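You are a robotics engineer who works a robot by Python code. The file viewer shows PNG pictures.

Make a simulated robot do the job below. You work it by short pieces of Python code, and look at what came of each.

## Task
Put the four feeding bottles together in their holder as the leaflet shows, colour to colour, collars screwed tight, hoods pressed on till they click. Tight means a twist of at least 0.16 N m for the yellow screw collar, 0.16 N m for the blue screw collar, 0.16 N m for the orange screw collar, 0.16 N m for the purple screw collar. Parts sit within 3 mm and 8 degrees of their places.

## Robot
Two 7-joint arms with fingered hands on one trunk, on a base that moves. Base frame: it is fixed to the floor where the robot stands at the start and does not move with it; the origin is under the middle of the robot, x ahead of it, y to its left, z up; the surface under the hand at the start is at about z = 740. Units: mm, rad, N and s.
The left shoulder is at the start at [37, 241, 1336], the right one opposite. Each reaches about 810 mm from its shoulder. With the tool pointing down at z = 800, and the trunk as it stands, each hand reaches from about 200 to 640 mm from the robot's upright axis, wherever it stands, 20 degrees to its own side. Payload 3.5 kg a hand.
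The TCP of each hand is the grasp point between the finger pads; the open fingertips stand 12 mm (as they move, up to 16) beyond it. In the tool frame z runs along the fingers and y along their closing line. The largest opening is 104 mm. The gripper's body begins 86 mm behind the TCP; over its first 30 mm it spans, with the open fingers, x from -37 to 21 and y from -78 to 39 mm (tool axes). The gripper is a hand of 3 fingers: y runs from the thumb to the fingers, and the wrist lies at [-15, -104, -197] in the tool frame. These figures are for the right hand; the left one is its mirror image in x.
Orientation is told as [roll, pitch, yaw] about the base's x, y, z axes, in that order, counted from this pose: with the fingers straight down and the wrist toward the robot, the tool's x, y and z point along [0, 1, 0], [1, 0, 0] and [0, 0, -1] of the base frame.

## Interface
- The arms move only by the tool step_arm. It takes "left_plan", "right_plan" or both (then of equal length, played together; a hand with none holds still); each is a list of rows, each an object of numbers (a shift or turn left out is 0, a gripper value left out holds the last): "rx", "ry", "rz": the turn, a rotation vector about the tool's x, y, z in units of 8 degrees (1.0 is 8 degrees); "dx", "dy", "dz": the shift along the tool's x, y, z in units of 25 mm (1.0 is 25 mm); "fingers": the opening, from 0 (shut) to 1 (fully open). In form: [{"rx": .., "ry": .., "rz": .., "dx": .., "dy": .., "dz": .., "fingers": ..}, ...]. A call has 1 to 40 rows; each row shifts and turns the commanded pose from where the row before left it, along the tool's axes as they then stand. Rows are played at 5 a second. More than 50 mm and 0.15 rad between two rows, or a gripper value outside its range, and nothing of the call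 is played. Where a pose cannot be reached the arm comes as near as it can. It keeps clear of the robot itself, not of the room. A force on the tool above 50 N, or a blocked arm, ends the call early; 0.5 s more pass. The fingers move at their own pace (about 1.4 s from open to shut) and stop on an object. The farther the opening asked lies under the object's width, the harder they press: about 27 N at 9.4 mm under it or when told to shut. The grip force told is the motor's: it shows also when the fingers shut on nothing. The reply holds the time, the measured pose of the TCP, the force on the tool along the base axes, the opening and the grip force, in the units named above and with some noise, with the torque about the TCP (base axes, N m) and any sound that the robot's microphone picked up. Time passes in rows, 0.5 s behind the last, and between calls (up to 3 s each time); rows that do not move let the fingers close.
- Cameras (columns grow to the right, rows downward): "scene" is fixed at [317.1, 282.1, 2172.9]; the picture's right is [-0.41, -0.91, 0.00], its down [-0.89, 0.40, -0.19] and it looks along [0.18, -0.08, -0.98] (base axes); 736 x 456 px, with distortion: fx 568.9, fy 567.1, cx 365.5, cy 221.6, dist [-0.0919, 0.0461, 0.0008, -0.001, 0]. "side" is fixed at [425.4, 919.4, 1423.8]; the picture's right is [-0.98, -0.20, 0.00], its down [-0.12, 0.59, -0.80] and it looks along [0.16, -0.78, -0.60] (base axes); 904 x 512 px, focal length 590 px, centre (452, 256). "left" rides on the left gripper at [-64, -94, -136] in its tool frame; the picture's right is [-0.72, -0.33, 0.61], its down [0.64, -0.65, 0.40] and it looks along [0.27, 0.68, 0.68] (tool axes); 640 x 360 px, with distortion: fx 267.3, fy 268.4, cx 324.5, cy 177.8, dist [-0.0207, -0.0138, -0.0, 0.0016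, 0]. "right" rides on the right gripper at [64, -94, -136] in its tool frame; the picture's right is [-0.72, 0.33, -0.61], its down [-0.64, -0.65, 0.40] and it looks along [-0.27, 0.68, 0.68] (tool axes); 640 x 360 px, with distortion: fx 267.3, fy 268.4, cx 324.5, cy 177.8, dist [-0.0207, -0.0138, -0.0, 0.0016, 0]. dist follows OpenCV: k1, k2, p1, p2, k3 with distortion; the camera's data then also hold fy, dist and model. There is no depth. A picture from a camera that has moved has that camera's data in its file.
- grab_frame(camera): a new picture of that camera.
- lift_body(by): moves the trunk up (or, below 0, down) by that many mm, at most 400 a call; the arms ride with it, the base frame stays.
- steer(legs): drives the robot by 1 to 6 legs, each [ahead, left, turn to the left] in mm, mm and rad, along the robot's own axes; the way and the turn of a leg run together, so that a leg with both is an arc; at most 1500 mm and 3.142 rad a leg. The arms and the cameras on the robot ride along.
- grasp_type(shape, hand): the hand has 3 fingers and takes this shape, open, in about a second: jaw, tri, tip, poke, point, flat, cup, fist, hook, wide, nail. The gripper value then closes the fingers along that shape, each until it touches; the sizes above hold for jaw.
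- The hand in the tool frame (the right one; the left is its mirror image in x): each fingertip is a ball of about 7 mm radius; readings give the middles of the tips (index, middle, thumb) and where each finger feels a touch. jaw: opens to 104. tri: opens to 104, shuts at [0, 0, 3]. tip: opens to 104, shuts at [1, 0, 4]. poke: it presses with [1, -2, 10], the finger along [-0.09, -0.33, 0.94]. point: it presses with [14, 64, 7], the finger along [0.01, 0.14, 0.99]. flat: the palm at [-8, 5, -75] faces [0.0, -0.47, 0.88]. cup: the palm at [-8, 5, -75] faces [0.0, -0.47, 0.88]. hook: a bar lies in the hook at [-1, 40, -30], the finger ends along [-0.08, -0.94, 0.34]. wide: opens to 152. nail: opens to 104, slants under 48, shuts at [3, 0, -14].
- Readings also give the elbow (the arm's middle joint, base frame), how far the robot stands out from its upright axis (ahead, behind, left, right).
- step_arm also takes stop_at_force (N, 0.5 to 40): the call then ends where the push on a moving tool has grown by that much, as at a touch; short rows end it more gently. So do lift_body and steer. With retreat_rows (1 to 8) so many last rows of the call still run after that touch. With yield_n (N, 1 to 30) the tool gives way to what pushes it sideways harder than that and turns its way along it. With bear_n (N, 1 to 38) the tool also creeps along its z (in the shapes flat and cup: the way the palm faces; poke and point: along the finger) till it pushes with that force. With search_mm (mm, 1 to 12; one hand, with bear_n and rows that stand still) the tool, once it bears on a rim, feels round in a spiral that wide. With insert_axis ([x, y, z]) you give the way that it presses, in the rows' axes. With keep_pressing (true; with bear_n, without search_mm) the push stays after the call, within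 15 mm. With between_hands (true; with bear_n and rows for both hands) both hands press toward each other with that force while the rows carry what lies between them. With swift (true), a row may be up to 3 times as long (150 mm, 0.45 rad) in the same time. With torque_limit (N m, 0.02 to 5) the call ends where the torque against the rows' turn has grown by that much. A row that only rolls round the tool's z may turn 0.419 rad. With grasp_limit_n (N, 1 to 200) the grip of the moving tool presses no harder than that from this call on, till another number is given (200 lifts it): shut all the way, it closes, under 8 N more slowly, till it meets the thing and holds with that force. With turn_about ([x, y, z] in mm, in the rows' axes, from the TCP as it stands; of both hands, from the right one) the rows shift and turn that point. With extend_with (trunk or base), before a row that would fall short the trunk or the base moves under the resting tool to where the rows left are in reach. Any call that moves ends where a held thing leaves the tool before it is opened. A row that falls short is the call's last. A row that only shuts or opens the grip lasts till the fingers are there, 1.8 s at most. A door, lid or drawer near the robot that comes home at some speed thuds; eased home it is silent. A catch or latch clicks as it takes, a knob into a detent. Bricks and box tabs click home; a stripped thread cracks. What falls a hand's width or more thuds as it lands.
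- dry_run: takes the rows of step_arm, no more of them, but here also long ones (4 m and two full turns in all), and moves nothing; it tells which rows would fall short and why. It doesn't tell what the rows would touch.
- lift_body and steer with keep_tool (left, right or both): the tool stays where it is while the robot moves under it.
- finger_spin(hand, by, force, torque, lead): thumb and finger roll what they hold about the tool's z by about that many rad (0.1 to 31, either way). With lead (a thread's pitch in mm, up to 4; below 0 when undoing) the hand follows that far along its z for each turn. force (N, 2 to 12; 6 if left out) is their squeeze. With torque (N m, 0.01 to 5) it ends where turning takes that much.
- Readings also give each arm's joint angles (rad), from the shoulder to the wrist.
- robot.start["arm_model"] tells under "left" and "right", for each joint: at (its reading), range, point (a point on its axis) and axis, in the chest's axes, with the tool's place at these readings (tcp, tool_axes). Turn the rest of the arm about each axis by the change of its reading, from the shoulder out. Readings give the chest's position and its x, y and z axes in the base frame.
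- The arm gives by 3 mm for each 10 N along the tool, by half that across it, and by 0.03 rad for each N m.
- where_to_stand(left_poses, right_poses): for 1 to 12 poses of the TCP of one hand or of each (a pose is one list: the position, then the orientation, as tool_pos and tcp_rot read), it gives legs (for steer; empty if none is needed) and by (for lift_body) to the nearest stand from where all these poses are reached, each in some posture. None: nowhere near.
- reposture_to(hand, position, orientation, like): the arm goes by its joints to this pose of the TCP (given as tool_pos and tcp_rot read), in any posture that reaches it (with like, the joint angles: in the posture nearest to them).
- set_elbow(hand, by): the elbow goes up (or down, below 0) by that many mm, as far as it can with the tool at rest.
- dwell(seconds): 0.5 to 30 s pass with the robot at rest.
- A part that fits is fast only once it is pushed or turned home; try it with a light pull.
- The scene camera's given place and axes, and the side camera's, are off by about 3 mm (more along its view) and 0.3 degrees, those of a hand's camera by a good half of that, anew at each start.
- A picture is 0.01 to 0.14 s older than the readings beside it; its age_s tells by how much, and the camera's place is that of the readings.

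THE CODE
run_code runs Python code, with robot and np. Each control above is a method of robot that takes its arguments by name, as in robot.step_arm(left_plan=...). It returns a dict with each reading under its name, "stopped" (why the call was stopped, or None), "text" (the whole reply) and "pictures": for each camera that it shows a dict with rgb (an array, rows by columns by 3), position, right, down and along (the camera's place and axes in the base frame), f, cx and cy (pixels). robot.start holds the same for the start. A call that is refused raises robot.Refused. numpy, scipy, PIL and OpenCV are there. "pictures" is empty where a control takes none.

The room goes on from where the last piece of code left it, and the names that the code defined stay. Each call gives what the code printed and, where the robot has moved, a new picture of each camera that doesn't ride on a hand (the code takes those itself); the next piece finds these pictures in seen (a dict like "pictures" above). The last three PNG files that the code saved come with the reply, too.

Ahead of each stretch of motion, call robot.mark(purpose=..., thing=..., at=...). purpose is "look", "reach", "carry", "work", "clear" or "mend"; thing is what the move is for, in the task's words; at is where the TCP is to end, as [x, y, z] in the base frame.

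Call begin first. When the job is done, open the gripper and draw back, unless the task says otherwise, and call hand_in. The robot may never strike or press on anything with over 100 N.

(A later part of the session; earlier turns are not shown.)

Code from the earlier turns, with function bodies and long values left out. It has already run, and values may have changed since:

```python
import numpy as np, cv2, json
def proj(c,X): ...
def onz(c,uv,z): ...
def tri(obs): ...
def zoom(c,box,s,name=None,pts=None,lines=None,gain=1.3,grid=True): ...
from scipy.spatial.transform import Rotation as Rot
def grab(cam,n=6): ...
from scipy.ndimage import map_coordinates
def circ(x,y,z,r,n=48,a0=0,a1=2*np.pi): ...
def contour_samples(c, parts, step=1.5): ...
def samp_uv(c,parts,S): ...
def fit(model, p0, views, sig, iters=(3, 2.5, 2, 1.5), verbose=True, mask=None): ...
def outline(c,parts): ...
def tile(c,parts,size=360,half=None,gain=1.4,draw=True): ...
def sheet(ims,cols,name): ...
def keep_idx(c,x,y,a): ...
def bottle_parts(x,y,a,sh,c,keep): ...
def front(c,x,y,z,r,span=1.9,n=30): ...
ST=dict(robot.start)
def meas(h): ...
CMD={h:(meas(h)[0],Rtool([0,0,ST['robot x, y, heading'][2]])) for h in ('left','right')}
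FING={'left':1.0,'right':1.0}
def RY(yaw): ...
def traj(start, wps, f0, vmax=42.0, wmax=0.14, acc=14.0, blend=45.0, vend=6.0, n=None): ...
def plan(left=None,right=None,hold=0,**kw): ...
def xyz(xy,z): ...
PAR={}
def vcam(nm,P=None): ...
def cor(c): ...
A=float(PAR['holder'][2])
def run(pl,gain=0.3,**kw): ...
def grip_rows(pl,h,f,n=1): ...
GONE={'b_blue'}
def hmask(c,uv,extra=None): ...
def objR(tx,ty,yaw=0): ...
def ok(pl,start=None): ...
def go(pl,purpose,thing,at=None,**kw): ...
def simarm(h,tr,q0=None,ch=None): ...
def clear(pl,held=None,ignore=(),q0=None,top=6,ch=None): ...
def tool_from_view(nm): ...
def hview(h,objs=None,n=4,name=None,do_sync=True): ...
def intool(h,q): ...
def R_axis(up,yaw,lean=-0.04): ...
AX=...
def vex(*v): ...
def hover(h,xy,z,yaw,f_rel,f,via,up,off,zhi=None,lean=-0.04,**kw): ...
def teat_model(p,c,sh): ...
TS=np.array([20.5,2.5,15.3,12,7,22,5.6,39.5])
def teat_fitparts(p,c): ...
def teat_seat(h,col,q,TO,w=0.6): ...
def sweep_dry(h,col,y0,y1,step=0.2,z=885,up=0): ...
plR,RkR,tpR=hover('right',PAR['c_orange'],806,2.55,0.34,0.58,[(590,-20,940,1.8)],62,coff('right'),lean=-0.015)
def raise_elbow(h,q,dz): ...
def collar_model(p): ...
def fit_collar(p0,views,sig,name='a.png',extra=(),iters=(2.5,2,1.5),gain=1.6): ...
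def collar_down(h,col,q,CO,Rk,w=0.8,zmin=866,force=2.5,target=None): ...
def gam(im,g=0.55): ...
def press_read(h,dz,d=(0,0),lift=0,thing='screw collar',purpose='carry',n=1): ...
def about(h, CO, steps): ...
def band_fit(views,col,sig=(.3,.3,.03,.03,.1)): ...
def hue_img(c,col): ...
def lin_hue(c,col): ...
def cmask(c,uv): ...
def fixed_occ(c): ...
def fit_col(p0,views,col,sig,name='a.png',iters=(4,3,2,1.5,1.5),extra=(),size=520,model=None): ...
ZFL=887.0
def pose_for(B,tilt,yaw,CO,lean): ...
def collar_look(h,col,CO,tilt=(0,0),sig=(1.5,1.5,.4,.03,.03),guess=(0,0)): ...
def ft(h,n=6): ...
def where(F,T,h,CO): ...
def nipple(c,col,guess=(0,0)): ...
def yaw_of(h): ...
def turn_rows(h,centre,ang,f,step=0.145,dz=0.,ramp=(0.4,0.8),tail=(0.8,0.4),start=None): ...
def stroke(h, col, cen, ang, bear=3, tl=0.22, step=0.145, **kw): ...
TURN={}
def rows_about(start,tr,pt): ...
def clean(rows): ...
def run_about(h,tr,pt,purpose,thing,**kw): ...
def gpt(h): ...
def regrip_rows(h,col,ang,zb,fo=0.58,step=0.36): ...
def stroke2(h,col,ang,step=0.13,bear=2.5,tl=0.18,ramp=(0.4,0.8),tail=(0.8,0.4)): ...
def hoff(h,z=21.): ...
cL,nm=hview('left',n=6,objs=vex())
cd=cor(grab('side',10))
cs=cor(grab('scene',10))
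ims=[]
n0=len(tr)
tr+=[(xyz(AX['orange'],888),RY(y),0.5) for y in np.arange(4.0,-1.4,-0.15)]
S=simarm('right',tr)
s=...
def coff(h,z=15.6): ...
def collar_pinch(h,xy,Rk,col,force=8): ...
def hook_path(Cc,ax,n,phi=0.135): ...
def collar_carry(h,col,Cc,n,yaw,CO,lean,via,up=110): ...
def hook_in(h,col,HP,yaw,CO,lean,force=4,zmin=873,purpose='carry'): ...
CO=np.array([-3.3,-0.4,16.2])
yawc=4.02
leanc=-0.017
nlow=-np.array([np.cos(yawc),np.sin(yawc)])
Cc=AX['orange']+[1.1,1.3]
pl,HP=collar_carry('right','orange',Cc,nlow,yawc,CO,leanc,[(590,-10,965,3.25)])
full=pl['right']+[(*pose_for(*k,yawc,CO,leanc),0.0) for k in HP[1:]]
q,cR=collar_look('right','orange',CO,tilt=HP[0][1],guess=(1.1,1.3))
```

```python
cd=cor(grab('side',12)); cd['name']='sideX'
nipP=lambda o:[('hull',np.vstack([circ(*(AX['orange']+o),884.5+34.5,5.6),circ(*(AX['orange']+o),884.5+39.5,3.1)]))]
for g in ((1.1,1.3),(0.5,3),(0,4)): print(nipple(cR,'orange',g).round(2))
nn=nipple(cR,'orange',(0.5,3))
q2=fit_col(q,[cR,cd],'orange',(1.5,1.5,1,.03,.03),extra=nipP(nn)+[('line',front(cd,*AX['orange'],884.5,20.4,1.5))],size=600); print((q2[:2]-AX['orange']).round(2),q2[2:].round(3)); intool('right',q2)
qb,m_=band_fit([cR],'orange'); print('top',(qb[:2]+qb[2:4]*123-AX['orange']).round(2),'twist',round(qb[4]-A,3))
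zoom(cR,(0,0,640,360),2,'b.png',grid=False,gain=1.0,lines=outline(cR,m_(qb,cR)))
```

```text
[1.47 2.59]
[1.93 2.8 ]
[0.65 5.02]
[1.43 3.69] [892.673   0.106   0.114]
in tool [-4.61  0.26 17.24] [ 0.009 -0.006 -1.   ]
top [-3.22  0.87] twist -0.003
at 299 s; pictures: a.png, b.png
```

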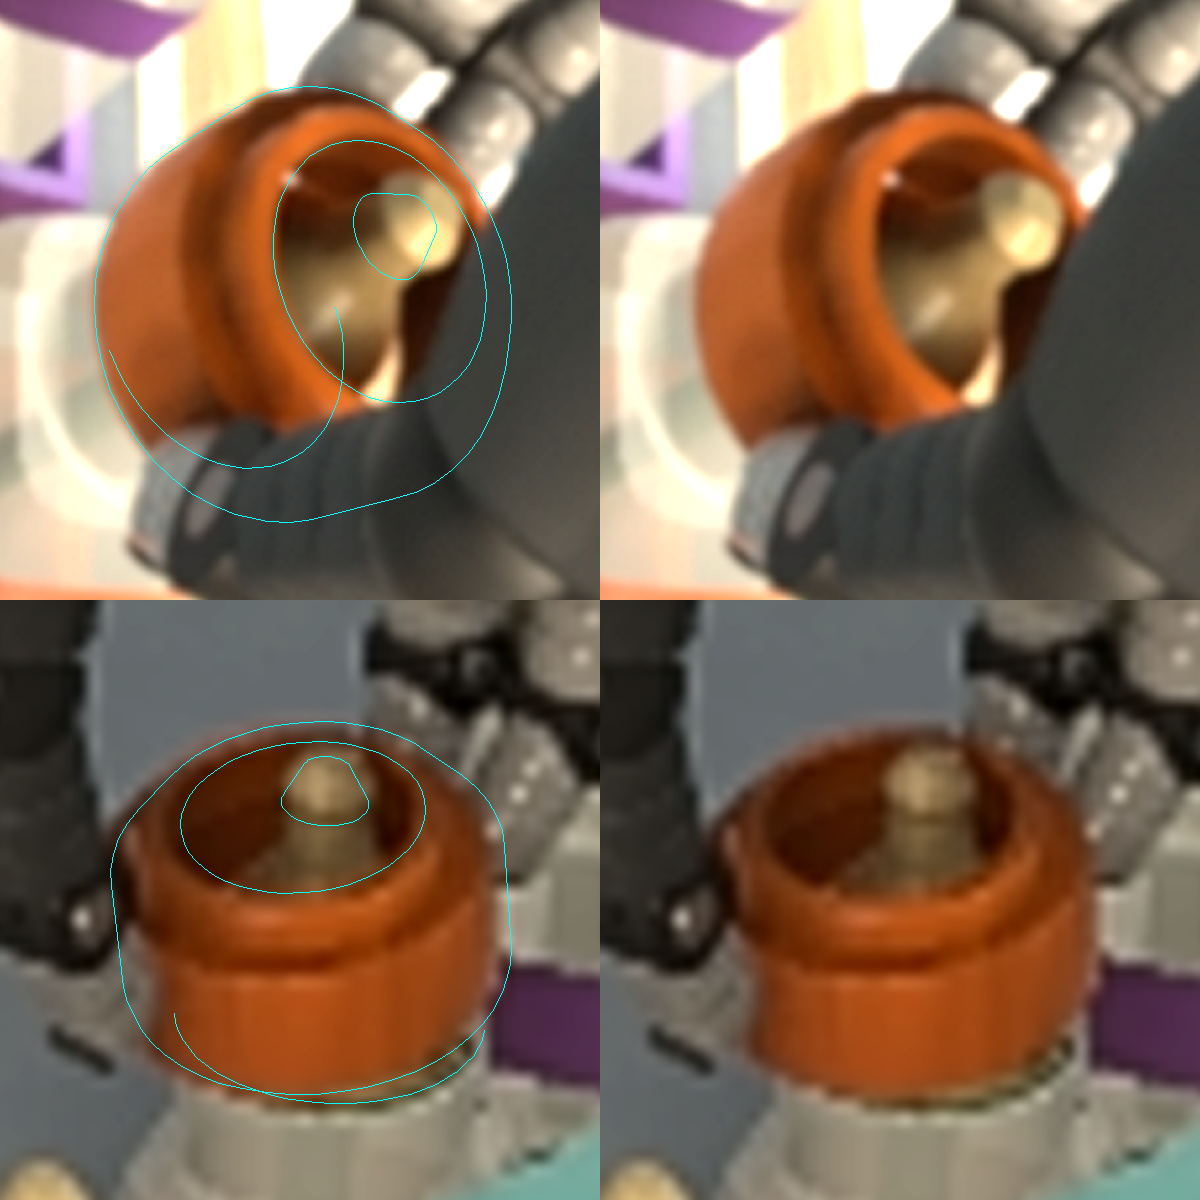

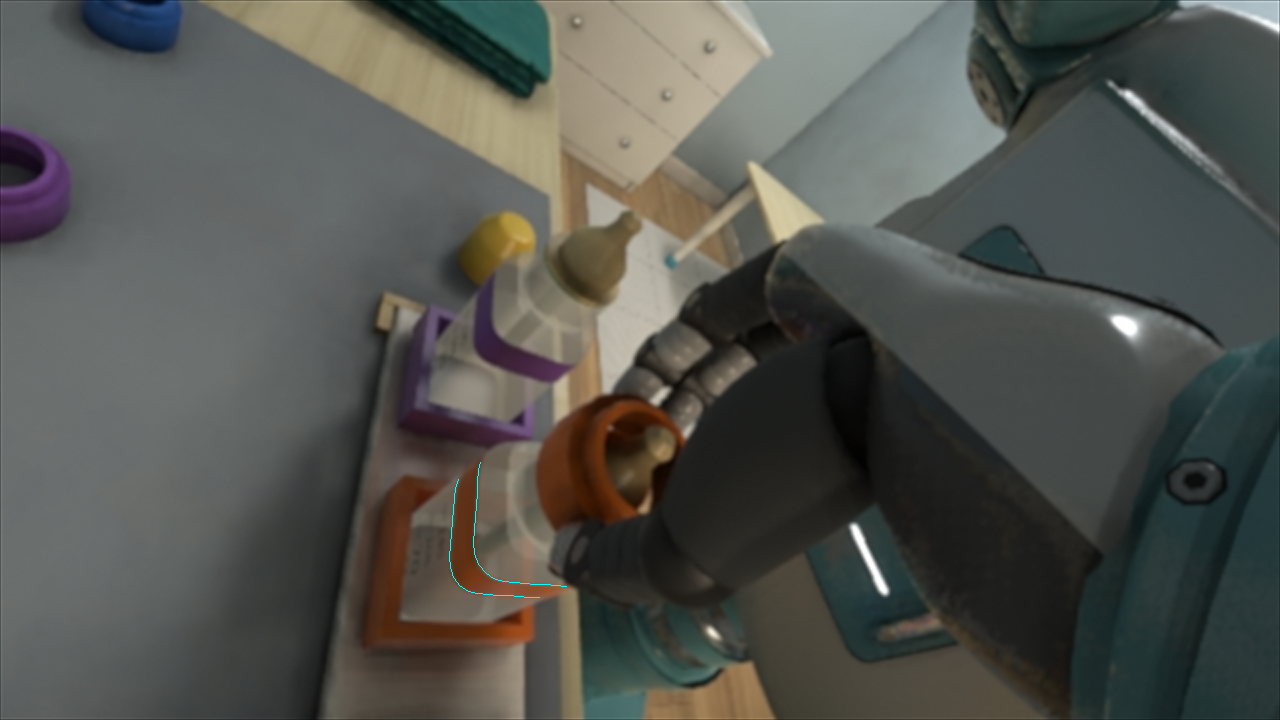

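```python
def shifted(c,d):
    e=dict(c); e['position']=np.array(c['position'])+d; return e
def nip3(p): return [('hull',np.vstack([circ(p[0],p[1],p[2]+33.3,5.0),circ(p[0],p[1],p[2]+35.5,5.7),circ(p[0],p[1],p[2]+38.3,4.2),circ(p[0],p[1],p[2]+39.8,1.5)]))]
# shape check of the nipple on a teat of known place
c0=vcam('right67'); c1=vcam('left58')
def nip_uv(c,X0,z0=884.5,rng=3.0):
    # image place of the nipple by a small search over the edge strength
    best=None
    if '_f' not in c: c['_f']=cv2.GaussianBlur(c['rgb'].astype(np.float32),(0,0),0.5)
    P_=nip3([*X0,z0]); S_=contour_samples(c,P_,0.5); uv,n=samp_uv(c,P_,S_); ctr=proj(c,np.array([[*X0,z0+35.5]]))[0]
    n=n*np.sign(((uv-ctr)*n).sum(1))[:,None]; dn=proj(c,np.array([[*X0,z0+25]]))[0]-ctr; dn/=np.linalg.norm(dn); k=(n@dn)<0.55
    img=c['_f'].mean(2); g=lambda u:map_coordinates(img,[u[:,1],u[:,0]],order=1)
    for du in np.arange(-rng*2,rng*2+.01,.2):
        for dv in np.arange(-rng*2,rng*2+.01,.2):
            u=uv[k]+[du,dv]; s=np.sqrt(np.abs(g(u-0.8*n[k])-g(u+0.8*n[k]))).mean()
            if best is None or s>best[0]: best=(s,du,dv)
    return ctr+best[1:]
ims=[]
for c,X0,z0 in ((c0,PAR['t_3'],749.3),(c1,PAR['t_1'],749.3),(cR,AX['orange'],884.5),(cd,AX['orange']+[1,1],884.5)):
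    u=nip_uv(c,X0,z0,rng=2.5); X=onz(c,u,z0+35.5); print((np.array(X).ravel()[:2]-X0).round(2)); P_=nip3([*np.array(X).ravel()[:2],z0]); ims.append(tile(c,P_,size=400,half=16 if c is not cd else 9,gain=1.5))
    if c is cR: uR=u
    if c is cd: uD=u
sheet(ims,4,'a.png')
qR=fit_col(q,[cR],'orange',(2,2,.01,.02,.02),name=None); qD=fit_col([*qR[:2],qR[2]-1,*qR[3:]],[cd],'orange',(2,2,.01,.02,.02),name='b.png',model=lambda p:collar_model(p))
top=lambda p:p[:3]+objR(p[3],p[4])[:,2]*22
Xc=tri([(cR,proj(cR,top(qR)[None])[0]),(cd,proj(cd,top(qD)[None])[0])]); Xn=tri([(cR,uR),(cd,uD)]); print(qR.round(3),qD.round(3),Xc,Xn)
```

```text
[0.13 0.41]
[-0.83  0.24]
[-3.29  1.07]
[ 0.71 -0.47]
[511.633 113.66  893.623   0.115   0.112] [512.678 114.347 892.623   0.107   0.114] (array([514.63959147, 116.53911574, 914.92592875]), [0.7, 0.7]) (array([510.64131578, 112.69639222, 922.58725071]), [1.0, 1.0])
at 299 s; pictures: a.png, b.png
```

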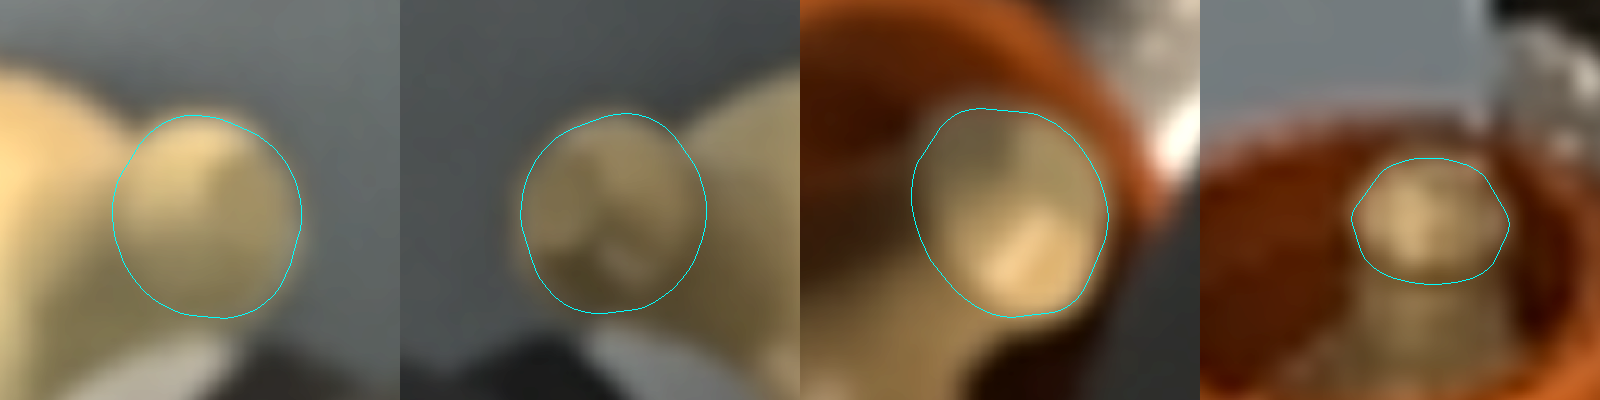

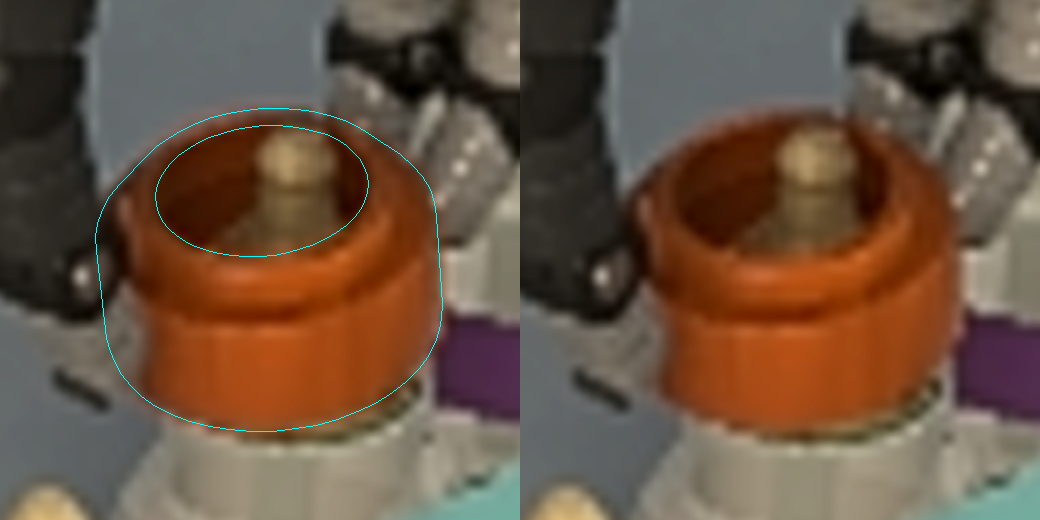

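```python
p1,R1_=pose_for(*HP[0],yawc,CO,leanc); CMD['right']=(p1+[0,-0.3,-0.2],R1_)
r=hook_in('right','orange',HP,yawc,CO,leanc)
p_,R_=meas('right'); print('B by readings',(p_+R_@CO-xyz(AX['orange'],0)).round(2))
cd=cor(grab('side',12)); cd['name']='sideX'; cR,nm=hview('right',n=8,objs=vex(),do_sync=False)
up=-R_[:,2]; q=fit_col([*(p_+R_@CO),*(up[:2]-0.017*nlow)],[cR,cd],'orange',(2,2,1,.03,.03),size=600); print((q[:2]-AX['orange']).round(2),q[2:].round(3))
```

```text
[890.3, 888.7, 888.2, 887.6, 886.8, 885.5, 883.9, 882.6, 881.2, 879.8, 878.4, 877.3, 876.0, 874.5, 873.0]
t=302.5 stopped=stopped in row 15 (right hand): the force on the tool changed by as much as was asked; the commanded pose now lies on the row's line, as far along as the tool got
 right: pos [512.4, 107.7, 892.9] rot [-0.001, -0.023, -2.264] F [-0.9, 0.0, 1.7] T [-0.03, 0.04, -0.03] gap 42.5 grip 7.9 tips [[6.0, 27.2, 3.9], [-10.8, 28.5, 3.8], [-0.3, -30.1, 2.6]] q [1.869, -0.269, -1.754, 1.356, 2.035, -1.97, -2.599] elbow [490.4, -64.3, 1135.1]
  > right_touch: [[5.4, 23.3, 4.3], [-9.6, 23.1, 3.9], [-0.7, -25.1, 3.2]]
  > right joints allow a turn about the tool's z of: [2.618, -0.524]
  > stopped in row 15 (right hand): the force on the tool changed by as much as was asked; the commanded pose now lies on the row's line, as far along as the tool got
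  right meas-cmd [0.3 0.2 3.7] [-0.004   0.0046 -0.0008]
  CMD reset
B by readings [  0.19   0.18 876.7 ]
right104 278 mad 0.35 [-0.22 -0.16 -0.31] [ 1.2 -2.2 -0.1]
[-1.19  0.78] [876.792   0.05    0.016]
at 303 s; pictures: scene, side, a.png
```

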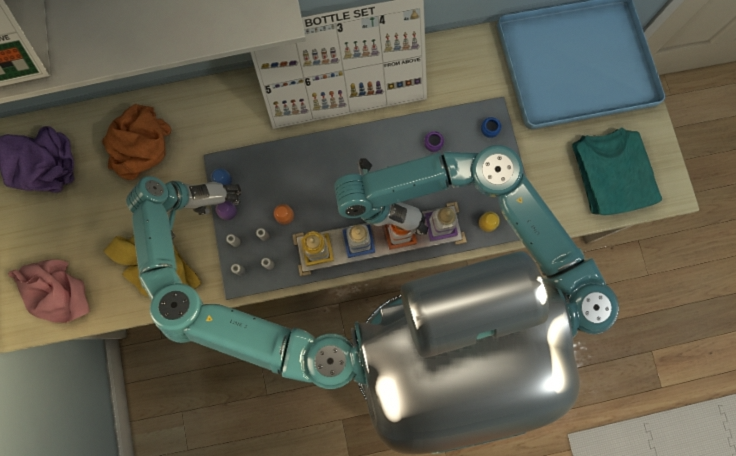

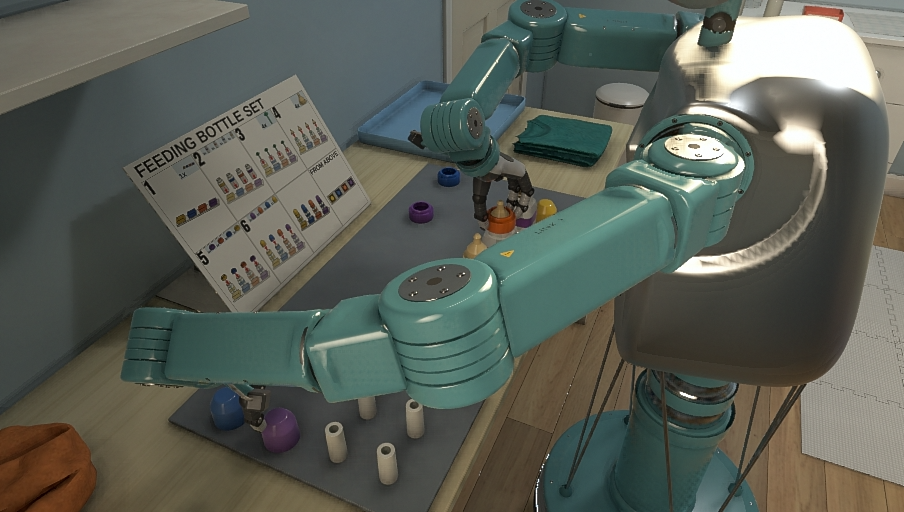

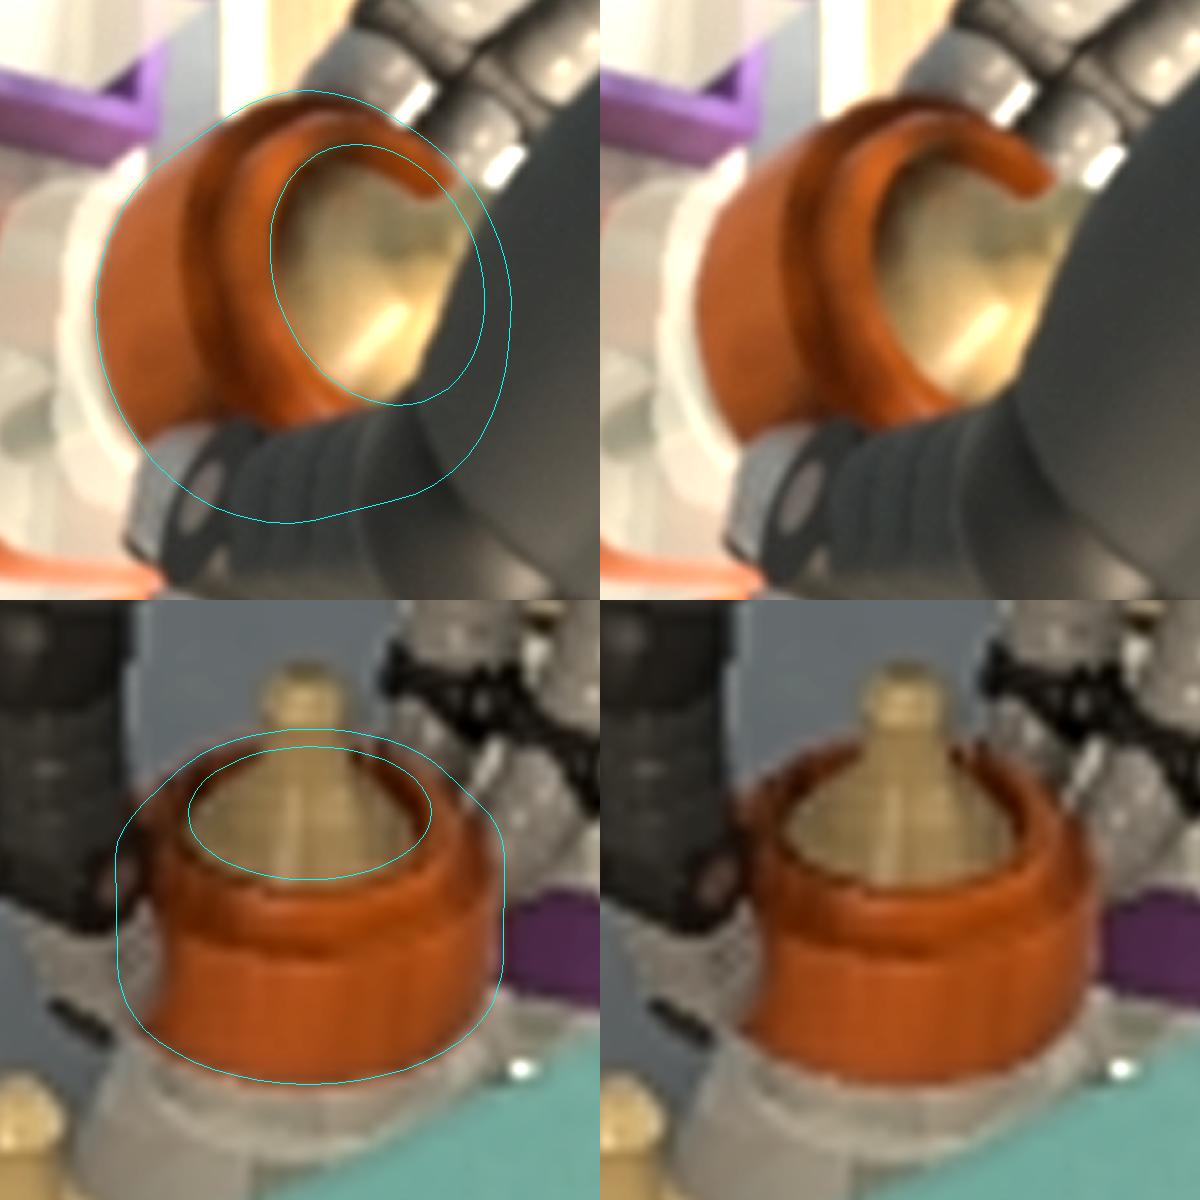

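```python
cs=cor(grab('scene',10)); cs['name']='sceneX'
def upright(c,col,zb):
    x,y,a=PAR['B_'+col]; s=PAR['bsh'].copy(); s[[2,3,4,6]]+=761.2
    return bottle_parts(x,y,a,s,c,keep_idx(c,x,y,a))[1:3]+collar_model([*AX[col],zb,0,0])+nip3([*AX[col],884.5])+[('line',front(c,*AX[col],863.7,21,1.5))]
a=zoom(cd,(470,190,535,265),11,grid=False,gain=1.4,lines=outline(cd,upright(cd,'orange',876.5)))
b=zoom(cR,(180,180,360,330),5,grid=False,gain=1.2,lines=outline(cR,upright(cR,'orange',876.5)))
a.save('a.png'); b.save('b.png')
qb,m_=band_fit([cR],'orange'); print('top',(qb[:2]+qb[2:4]*123-AX['orange']).round(2),'twist',round(qb[4]-A,3))
qR=fit_col(q,[cR],'orange',(2,2,.3,.04,.04),name=None); p_,R_=tool_from_view(nm); print(qR.round(3),(R_.T@(qR[:3]-p_)).round(2),(R_.T@objR(qR[3],qR[4])[:,2]).round(3))
```

```text
top [-1.37  0.88] twist -0.004
[508.482 110.423 876.907   0.052   0.017] [-4.43 -0.08 15.57] [ 0.028 -0.025 -0.999]
at 303 s; pictures: a.png, b.png
```

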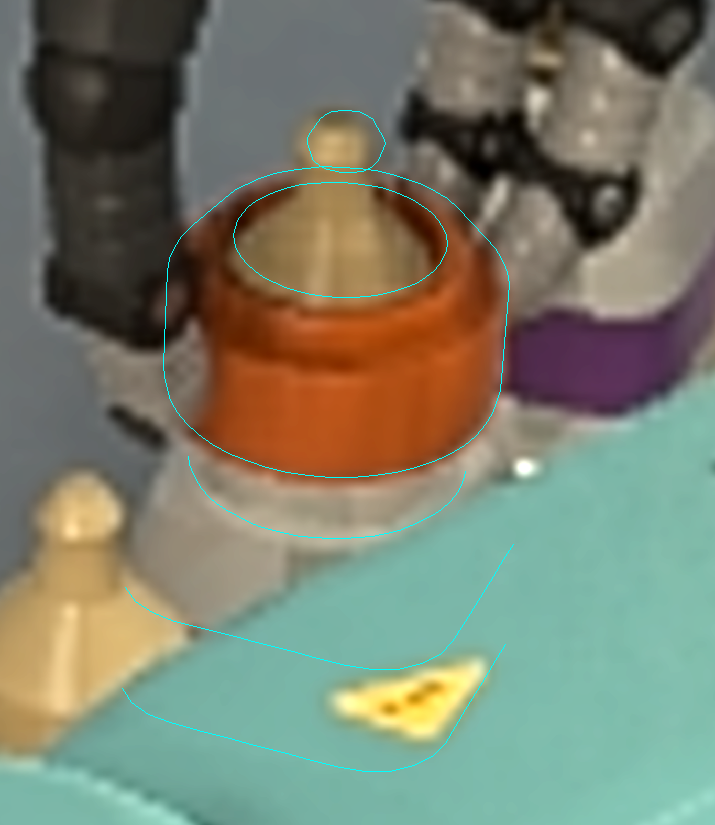

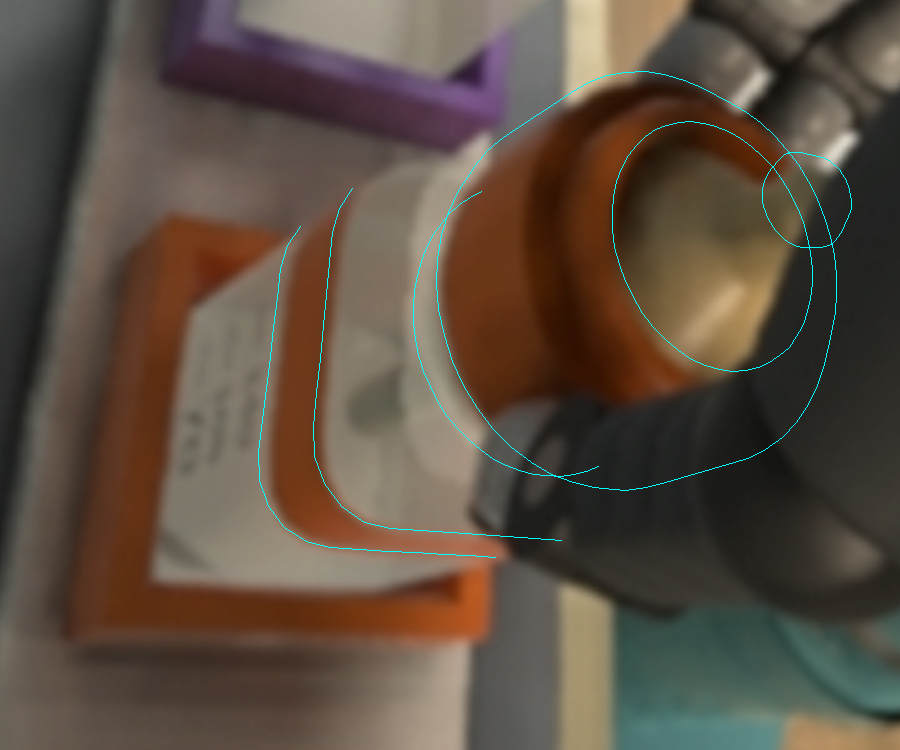

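```python
def stroke3(h,col,ang,step=0.2,bear=2.5,tl=0.18,slow_from=None,slow=0.07,level=True):
    p_,R_=CMD[h]; pt=gpt(h); y0=yaw_of(h); c_=p_+R_@pt; tr=[]
    a0=0
    if level:
        a0=-0.06; R_=RY(y0+a0); tr.append((c_-R_@pt,R_,0.0))
    tot=abs(ang)-abs(a0); a=[]; s=0; v=step*0.4
    while s<tot-1e-6:
        vm=step if (slow_from is None or s+abs(a0)<slow_from-step) else slow
        v=min(vm,v+step*0.35,max(0.04,np.sqrt(2*step*0.3*(tot-s))*0.8),tot-s); s+=v; a.append(s)
    for s in a:
        R2=R_@Rot.from_rotvec([0,0,s]).as_matrix(); tr.append((c_-R2@pt,R2,0.0))
    assert len(tr)<=40,len(tr)
    kw=dict(torque_limit=tl) if tl else {}
    if bear: kw['bear_n']=bear
    r=run_about(h,tr,pt,'work','%s screw collar'%col,**kw)
    row=len(tr)
    if r['stopped'] and 'row' in r['stopped']:
        import re; row=int(re.search(r'row (\d+)',r['stopped']).group(1))
    exp=-(abs(a0)+([0]*(len(tr)-len(a))+a)[row-1])
    dy=(yaw_of(h)-y0-exp+np.pi)%(2*np.pi)-np.pi+exp; TURN[col]=TURN.get(col,0)+dy; print(len(tr),'rows; turned %.2f of %.2f, in all %.2f'%(dy,ang,TURN[col]),'B',(CMD[h][0]+CMD[h][1]@(pt+[0,0,15.9])-xyz(AX[col],0)).round(1)); return r
r=stroke3('right','orange',-5.05)
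```

```text
t=308.9 stopped=None
 right: pos [514.1, 111.9, 890.0] rot [0.003, -0.001, -1.029] F [-0.3, 0.4, 2.9] T [0.0, 0.01, 0.05] gap 42.5 grip 8.5 tips [[6.0, 27.2, 3.9], [-10.8, 28.5, 3.8], [-0.3, -30.1, 2.6]] q [1.848, -0.215, -1.705, 1.857, 1.414, -2.032, 2.847] elbow [493.5, -79.8, 1132.3]
  > right_touch: [[4.0, 21.8, 4.2], [-9.1, 22.4, 4.0], [-2.0, -25.7, 3.6]]
  > right joints allow a turn about the tool's z of: [0.175, -2.269]
  meas-cmd [ 0.5  1.  -2.9] [ 0.0007 -0.0031  0.0018]
28 rows; turned -5.05 of -5.05, in all -5.05 B [  1.7   1.5 874.1]
at 309 s; pictures: scene, side
```

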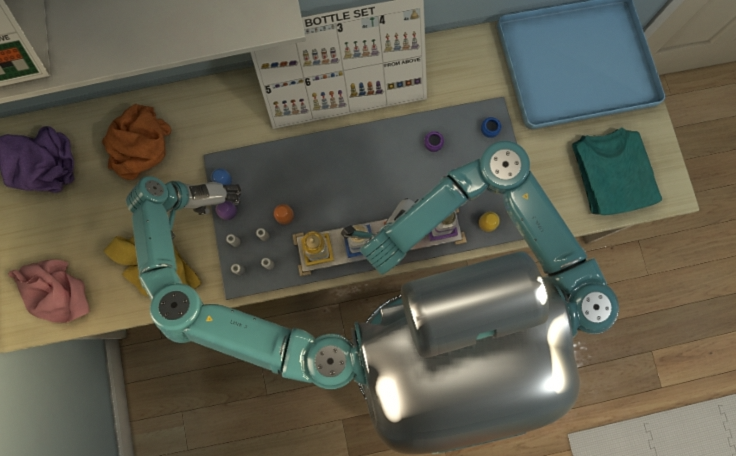

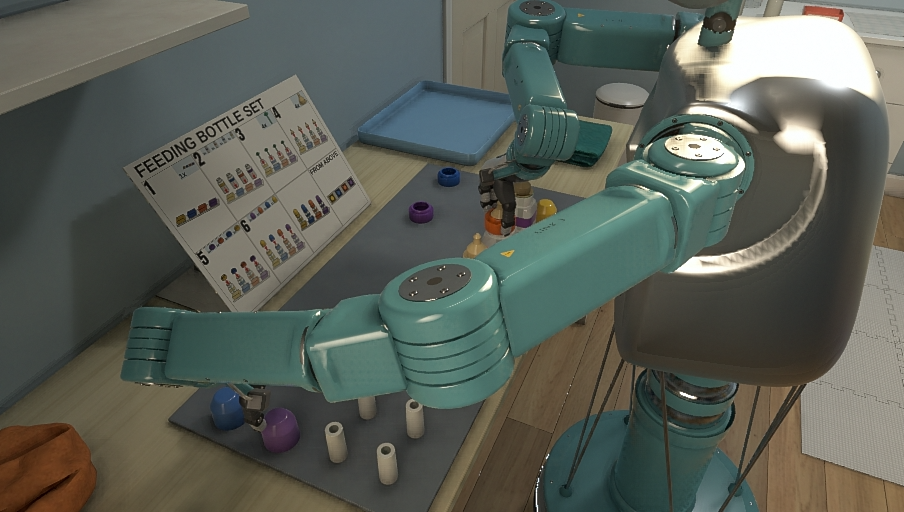

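```python
import inspect
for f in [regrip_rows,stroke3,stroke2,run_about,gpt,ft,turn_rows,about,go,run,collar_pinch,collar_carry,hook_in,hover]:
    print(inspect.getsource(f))
print(TURN, CMD['right'], FING)
```

```text
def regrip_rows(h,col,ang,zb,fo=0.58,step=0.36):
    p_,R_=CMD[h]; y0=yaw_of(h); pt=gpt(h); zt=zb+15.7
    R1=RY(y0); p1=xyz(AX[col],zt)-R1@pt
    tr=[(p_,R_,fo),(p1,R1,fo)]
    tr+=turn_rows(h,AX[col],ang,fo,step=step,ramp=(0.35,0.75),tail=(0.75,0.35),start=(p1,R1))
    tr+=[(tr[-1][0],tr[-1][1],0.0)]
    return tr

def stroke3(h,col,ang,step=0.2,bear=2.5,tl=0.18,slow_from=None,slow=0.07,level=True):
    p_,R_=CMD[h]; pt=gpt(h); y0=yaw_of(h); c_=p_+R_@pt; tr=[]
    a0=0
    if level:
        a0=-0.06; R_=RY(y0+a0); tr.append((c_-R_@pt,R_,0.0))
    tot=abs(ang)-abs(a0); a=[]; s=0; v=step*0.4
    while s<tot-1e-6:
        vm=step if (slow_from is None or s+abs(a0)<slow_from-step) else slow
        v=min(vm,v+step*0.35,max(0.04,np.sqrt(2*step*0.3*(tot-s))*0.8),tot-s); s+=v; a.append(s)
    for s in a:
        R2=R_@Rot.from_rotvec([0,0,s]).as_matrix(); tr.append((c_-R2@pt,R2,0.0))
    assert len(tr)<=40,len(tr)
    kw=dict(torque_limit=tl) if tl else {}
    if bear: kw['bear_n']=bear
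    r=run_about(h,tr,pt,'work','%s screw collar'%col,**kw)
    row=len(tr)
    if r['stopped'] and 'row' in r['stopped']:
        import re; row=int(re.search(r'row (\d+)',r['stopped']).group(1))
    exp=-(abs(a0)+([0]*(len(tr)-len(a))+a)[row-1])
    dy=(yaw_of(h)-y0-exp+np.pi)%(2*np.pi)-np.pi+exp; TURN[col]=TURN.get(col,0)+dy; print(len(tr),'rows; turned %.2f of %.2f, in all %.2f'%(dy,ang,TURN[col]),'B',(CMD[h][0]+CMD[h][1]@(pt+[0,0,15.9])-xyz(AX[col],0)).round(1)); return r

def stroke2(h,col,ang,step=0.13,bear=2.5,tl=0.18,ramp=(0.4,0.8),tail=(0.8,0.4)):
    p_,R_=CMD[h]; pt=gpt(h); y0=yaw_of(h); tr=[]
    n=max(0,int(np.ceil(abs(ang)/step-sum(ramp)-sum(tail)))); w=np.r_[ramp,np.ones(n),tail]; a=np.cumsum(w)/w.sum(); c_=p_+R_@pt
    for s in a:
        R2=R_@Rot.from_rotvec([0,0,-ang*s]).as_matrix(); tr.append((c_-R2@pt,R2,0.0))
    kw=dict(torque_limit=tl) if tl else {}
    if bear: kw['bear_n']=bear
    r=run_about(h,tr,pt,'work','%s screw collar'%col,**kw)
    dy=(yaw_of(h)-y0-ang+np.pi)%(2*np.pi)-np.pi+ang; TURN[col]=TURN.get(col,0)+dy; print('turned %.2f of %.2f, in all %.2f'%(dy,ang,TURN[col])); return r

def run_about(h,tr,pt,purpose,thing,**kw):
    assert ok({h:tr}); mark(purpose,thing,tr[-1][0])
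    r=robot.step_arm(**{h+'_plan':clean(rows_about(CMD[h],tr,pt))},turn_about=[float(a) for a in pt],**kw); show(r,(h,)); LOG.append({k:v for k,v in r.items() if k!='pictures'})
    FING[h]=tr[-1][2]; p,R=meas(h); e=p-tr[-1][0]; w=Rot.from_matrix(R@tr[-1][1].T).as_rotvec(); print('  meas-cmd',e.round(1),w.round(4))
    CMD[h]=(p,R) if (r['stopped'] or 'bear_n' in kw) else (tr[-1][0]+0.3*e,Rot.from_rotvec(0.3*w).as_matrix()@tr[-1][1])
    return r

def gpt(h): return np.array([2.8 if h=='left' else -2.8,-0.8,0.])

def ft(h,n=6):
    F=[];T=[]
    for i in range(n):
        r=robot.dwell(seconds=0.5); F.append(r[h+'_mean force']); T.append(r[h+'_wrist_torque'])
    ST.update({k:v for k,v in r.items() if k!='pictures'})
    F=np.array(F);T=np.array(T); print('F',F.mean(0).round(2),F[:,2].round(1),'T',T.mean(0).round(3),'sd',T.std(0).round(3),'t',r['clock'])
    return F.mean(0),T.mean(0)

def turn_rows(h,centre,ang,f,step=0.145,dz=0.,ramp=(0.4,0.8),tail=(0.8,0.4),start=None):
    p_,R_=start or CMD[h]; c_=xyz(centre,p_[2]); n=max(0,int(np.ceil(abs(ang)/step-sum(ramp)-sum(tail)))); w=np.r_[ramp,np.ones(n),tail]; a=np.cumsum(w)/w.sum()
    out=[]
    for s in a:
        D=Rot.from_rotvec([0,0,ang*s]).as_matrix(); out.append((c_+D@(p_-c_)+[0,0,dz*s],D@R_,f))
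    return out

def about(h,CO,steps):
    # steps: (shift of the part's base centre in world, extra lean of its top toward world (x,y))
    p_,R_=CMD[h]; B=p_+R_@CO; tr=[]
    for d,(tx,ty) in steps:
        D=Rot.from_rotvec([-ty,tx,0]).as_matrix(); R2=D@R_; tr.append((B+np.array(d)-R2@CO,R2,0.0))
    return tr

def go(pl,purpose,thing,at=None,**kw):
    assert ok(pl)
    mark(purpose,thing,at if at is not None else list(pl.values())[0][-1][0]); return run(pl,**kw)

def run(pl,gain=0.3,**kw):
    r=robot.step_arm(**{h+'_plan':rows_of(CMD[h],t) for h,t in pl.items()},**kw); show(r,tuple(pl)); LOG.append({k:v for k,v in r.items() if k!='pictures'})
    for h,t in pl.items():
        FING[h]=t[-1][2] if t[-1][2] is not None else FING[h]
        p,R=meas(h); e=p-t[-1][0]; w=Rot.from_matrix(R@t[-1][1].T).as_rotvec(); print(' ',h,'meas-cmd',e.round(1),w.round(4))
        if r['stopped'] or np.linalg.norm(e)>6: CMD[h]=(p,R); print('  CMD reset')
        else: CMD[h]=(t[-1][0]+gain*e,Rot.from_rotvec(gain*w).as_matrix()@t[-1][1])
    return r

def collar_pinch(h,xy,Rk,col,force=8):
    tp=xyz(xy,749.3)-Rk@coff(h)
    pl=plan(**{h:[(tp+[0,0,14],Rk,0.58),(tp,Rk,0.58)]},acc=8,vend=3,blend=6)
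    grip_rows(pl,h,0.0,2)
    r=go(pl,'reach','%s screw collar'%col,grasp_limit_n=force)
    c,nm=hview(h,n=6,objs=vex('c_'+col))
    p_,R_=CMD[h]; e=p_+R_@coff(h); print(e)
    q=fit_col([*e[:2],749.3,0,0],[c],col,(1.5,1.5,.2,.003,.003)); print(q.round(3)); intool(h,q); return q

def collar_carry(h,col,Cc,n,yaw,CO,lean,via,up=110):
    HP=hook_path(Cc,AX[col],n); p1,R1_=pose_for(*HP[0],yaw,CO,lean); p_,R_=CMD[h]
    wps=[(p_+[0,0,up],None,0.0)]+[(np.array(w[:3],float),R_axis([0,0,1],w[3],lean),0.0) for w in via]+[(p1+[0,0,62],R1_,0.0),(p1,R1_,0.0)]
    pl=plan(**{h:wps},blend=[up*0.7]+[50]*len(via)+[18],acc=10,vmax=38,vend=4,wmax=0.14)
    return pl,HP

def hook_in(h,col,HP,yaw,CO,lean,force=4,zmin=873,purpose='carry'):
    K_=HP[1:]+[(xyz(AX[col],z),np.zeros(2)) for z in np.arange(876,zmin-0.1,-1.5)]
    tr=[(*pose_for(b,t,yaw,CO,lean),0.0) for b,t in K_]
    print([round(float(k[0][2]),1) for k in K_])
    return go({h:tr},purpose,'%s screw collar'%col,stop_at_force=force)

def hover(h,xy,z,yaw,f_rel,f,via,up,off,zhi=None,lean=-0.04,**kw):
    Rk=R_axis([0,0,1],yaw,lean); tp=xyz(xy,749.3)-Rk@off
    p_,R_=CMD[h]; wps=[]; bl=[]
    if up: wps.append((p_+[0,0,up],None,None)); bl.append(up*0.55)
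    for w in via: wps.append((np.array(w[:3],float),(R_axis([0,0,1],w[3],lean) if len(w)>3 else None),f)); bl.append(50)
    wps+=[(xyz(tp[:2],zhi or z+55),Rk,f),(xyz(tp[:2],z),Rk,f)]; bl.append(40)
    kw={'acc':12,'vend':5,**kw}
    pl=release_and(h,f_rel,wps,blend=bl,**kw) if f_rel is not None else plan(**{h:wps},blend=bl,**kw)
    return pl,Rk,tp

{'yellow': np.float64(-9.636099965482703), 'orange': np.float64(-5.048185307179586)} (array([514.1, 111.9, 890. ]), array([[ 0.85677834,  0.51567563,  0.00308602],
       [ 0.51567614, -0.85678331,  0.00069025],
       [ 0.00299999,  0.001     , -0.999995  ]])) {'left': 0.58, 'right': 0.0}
at 309 s; pictures: none, as the robot has not moved
```

```python
c=grab('side',8); c['name']='sideX'; c=cor(c)
s=grab('scene',8); s['name']='sceneX'; s=cor(s)
cr=grab('right',6)
zoom(c,(0,0,904,512),1.5,'a.png',grid=False)
zoom(cr,(0,0,640,360),2,'b.png',grid=False,gain=1.6)
ims=[tile(c,upright(c,'orange',874.1),size=600),tile(c,upright(c,'orange',874.1),size=600,draw=False)]
sheet(ims,2,'c.png')
```

```text
Traceback (most recent call last):
  File "code157", line 1, in <module>
    c=grab('side',8); c['name']='sideX'; c=cor(c)
                                           ~~~^^^
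  File "code18", line 47, in cor
    def cor(c): return adjc(c,PAR['cam_'+c['name']])
                              ~~~^^^^^^^^^^^^^^^^^^
KeyError: 'cam_sideX'
at 309 s; pictures: none, as the robot has not moved
```

```python
def fx(cam,n=8):
    c=cor(grab(cam,n)); c['name']=cam+'X'; return c
c=fx('side'); s=fx('scene')
cr=grab('right',6)
zoom(c,(0,0,904,512),1.5,'a.png',grid=False)
zoom(cr,(0,0,640,360),2,'b.png',grid=False,gain=1.6)
ims=[tile(c,upright(c,'orange',874.1),size=600),tile(c,upright(c,'orange',874.1),size=600,draw=False)]
sheet(ims,2,'c.png')
```

```text
at 309 s; pictures: a.png, b.png, c.png
```

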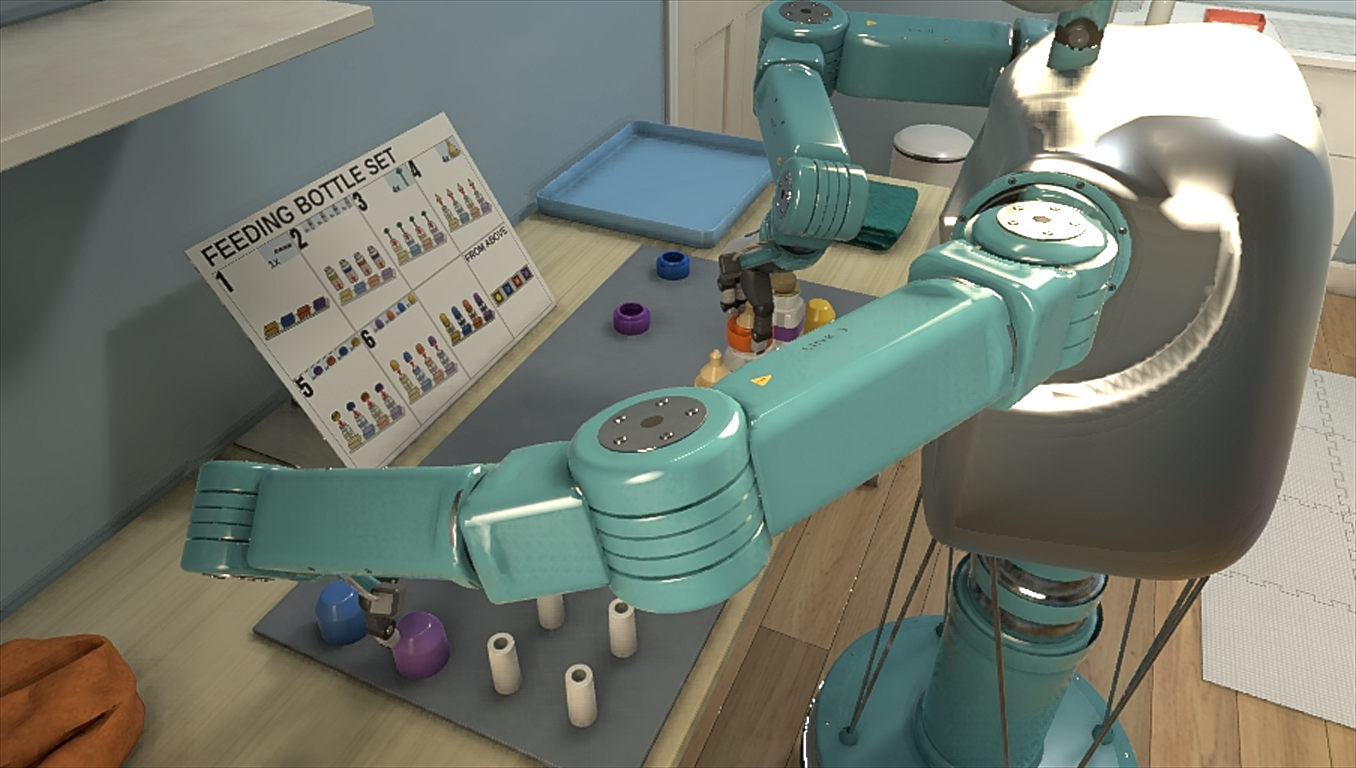

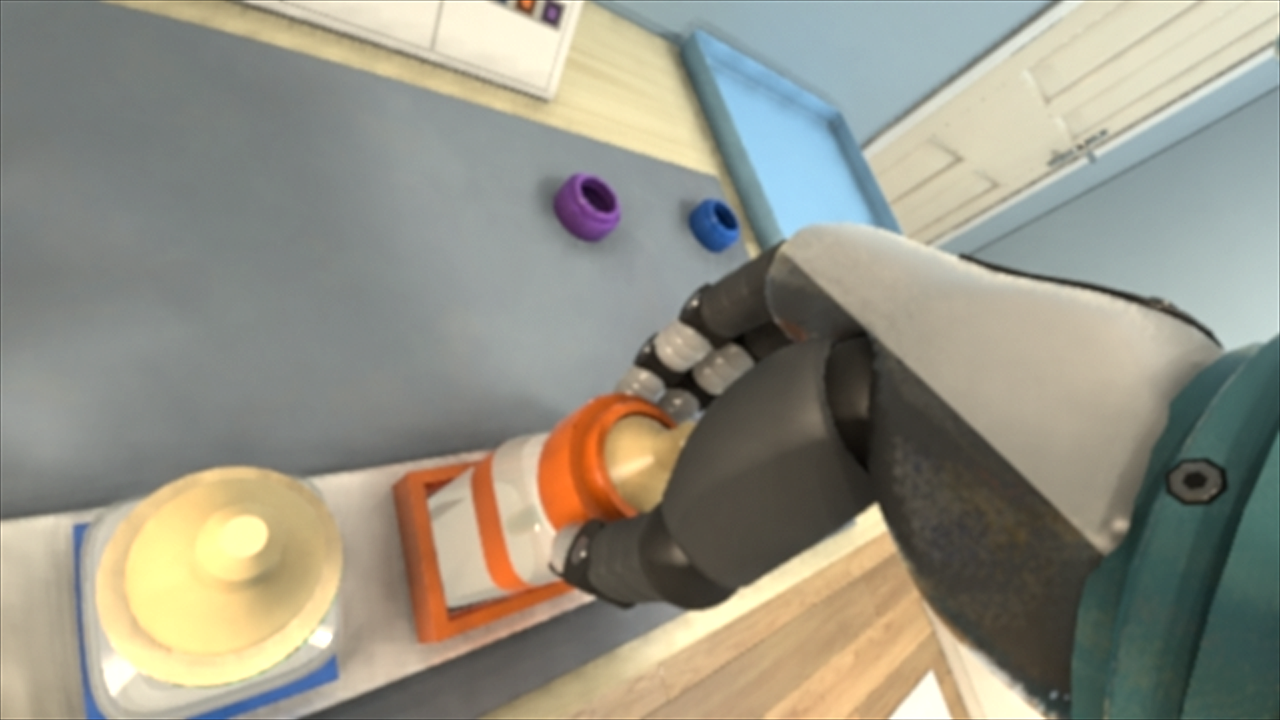

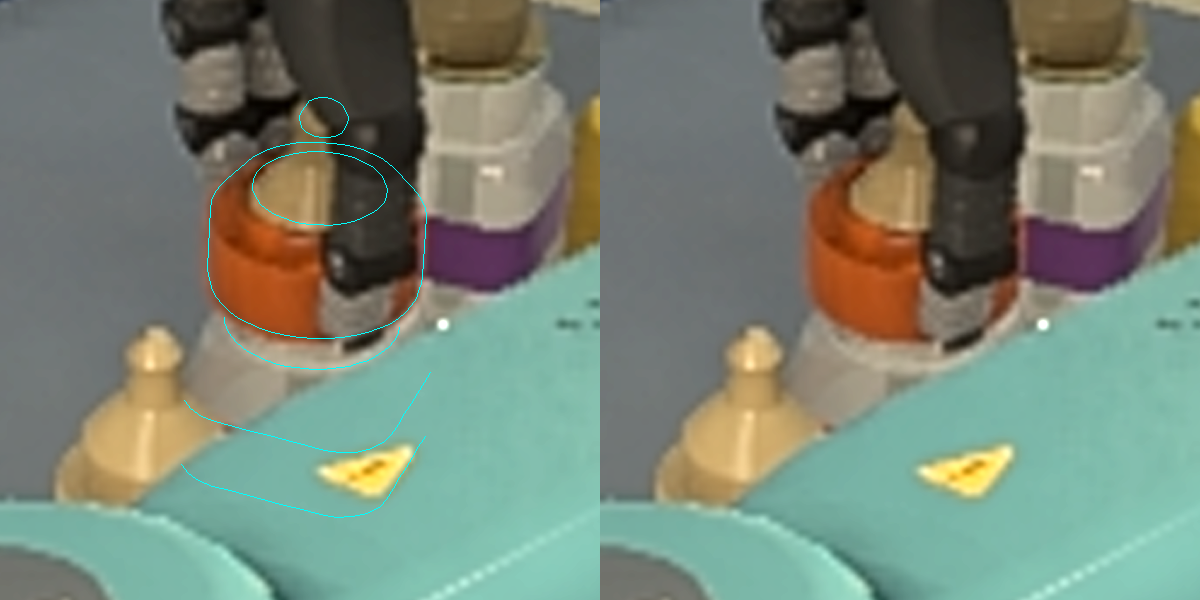

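```python
q=fit_col([*AX['orange'],873.5,0,0],[c],'orange',(.5,.5,2,.03,.03),name=None); print((q[:2]-AX['orange']).round(2),q[2:].round(3))
tr=regrip_rows('right','orange',+5.0,873.0); print(len(tr))
r=run_about('right',tr,gpt('right'),'work','orange screw collar',grasp_limit_n=9)
print(yaw_of('right'))
```

```text
[0.2  0.05] [873.189   0.011   0.01 ]
19
t=315.0 stopped=None
 right: pos [512.6, 105.0, 888.5] rot [-0.007, 0.002, -2.315] F [0.1, 0.2, 0.3] T [0.02, -0.01, -0.04] gap 44.1 grip 9.2 tips [[6.0, 27.2, 3.9], [-10.8, 28.5, 3.8], [0.5, -31.5, 2.7]] q [1.798, -0.229, -1.686, 1.384, 1.972, -1.995, -2.522] elbow [495.8, -72.5, 1115.9]
  > right_touch: [[3.6, 22.4, 4.0], [-11.1, 22.5, 3.8], [-0.1, -26.4, 2.8]]
  > right joints allow a turn about the tool's z of: [2.618, -0.698]
  meas-cmd [ 1.4 -2.2 -0.2] [ 0.0062  0.0038 -0.0028]
-2.313028243624334
at 315 s; pictures: scene, side
```

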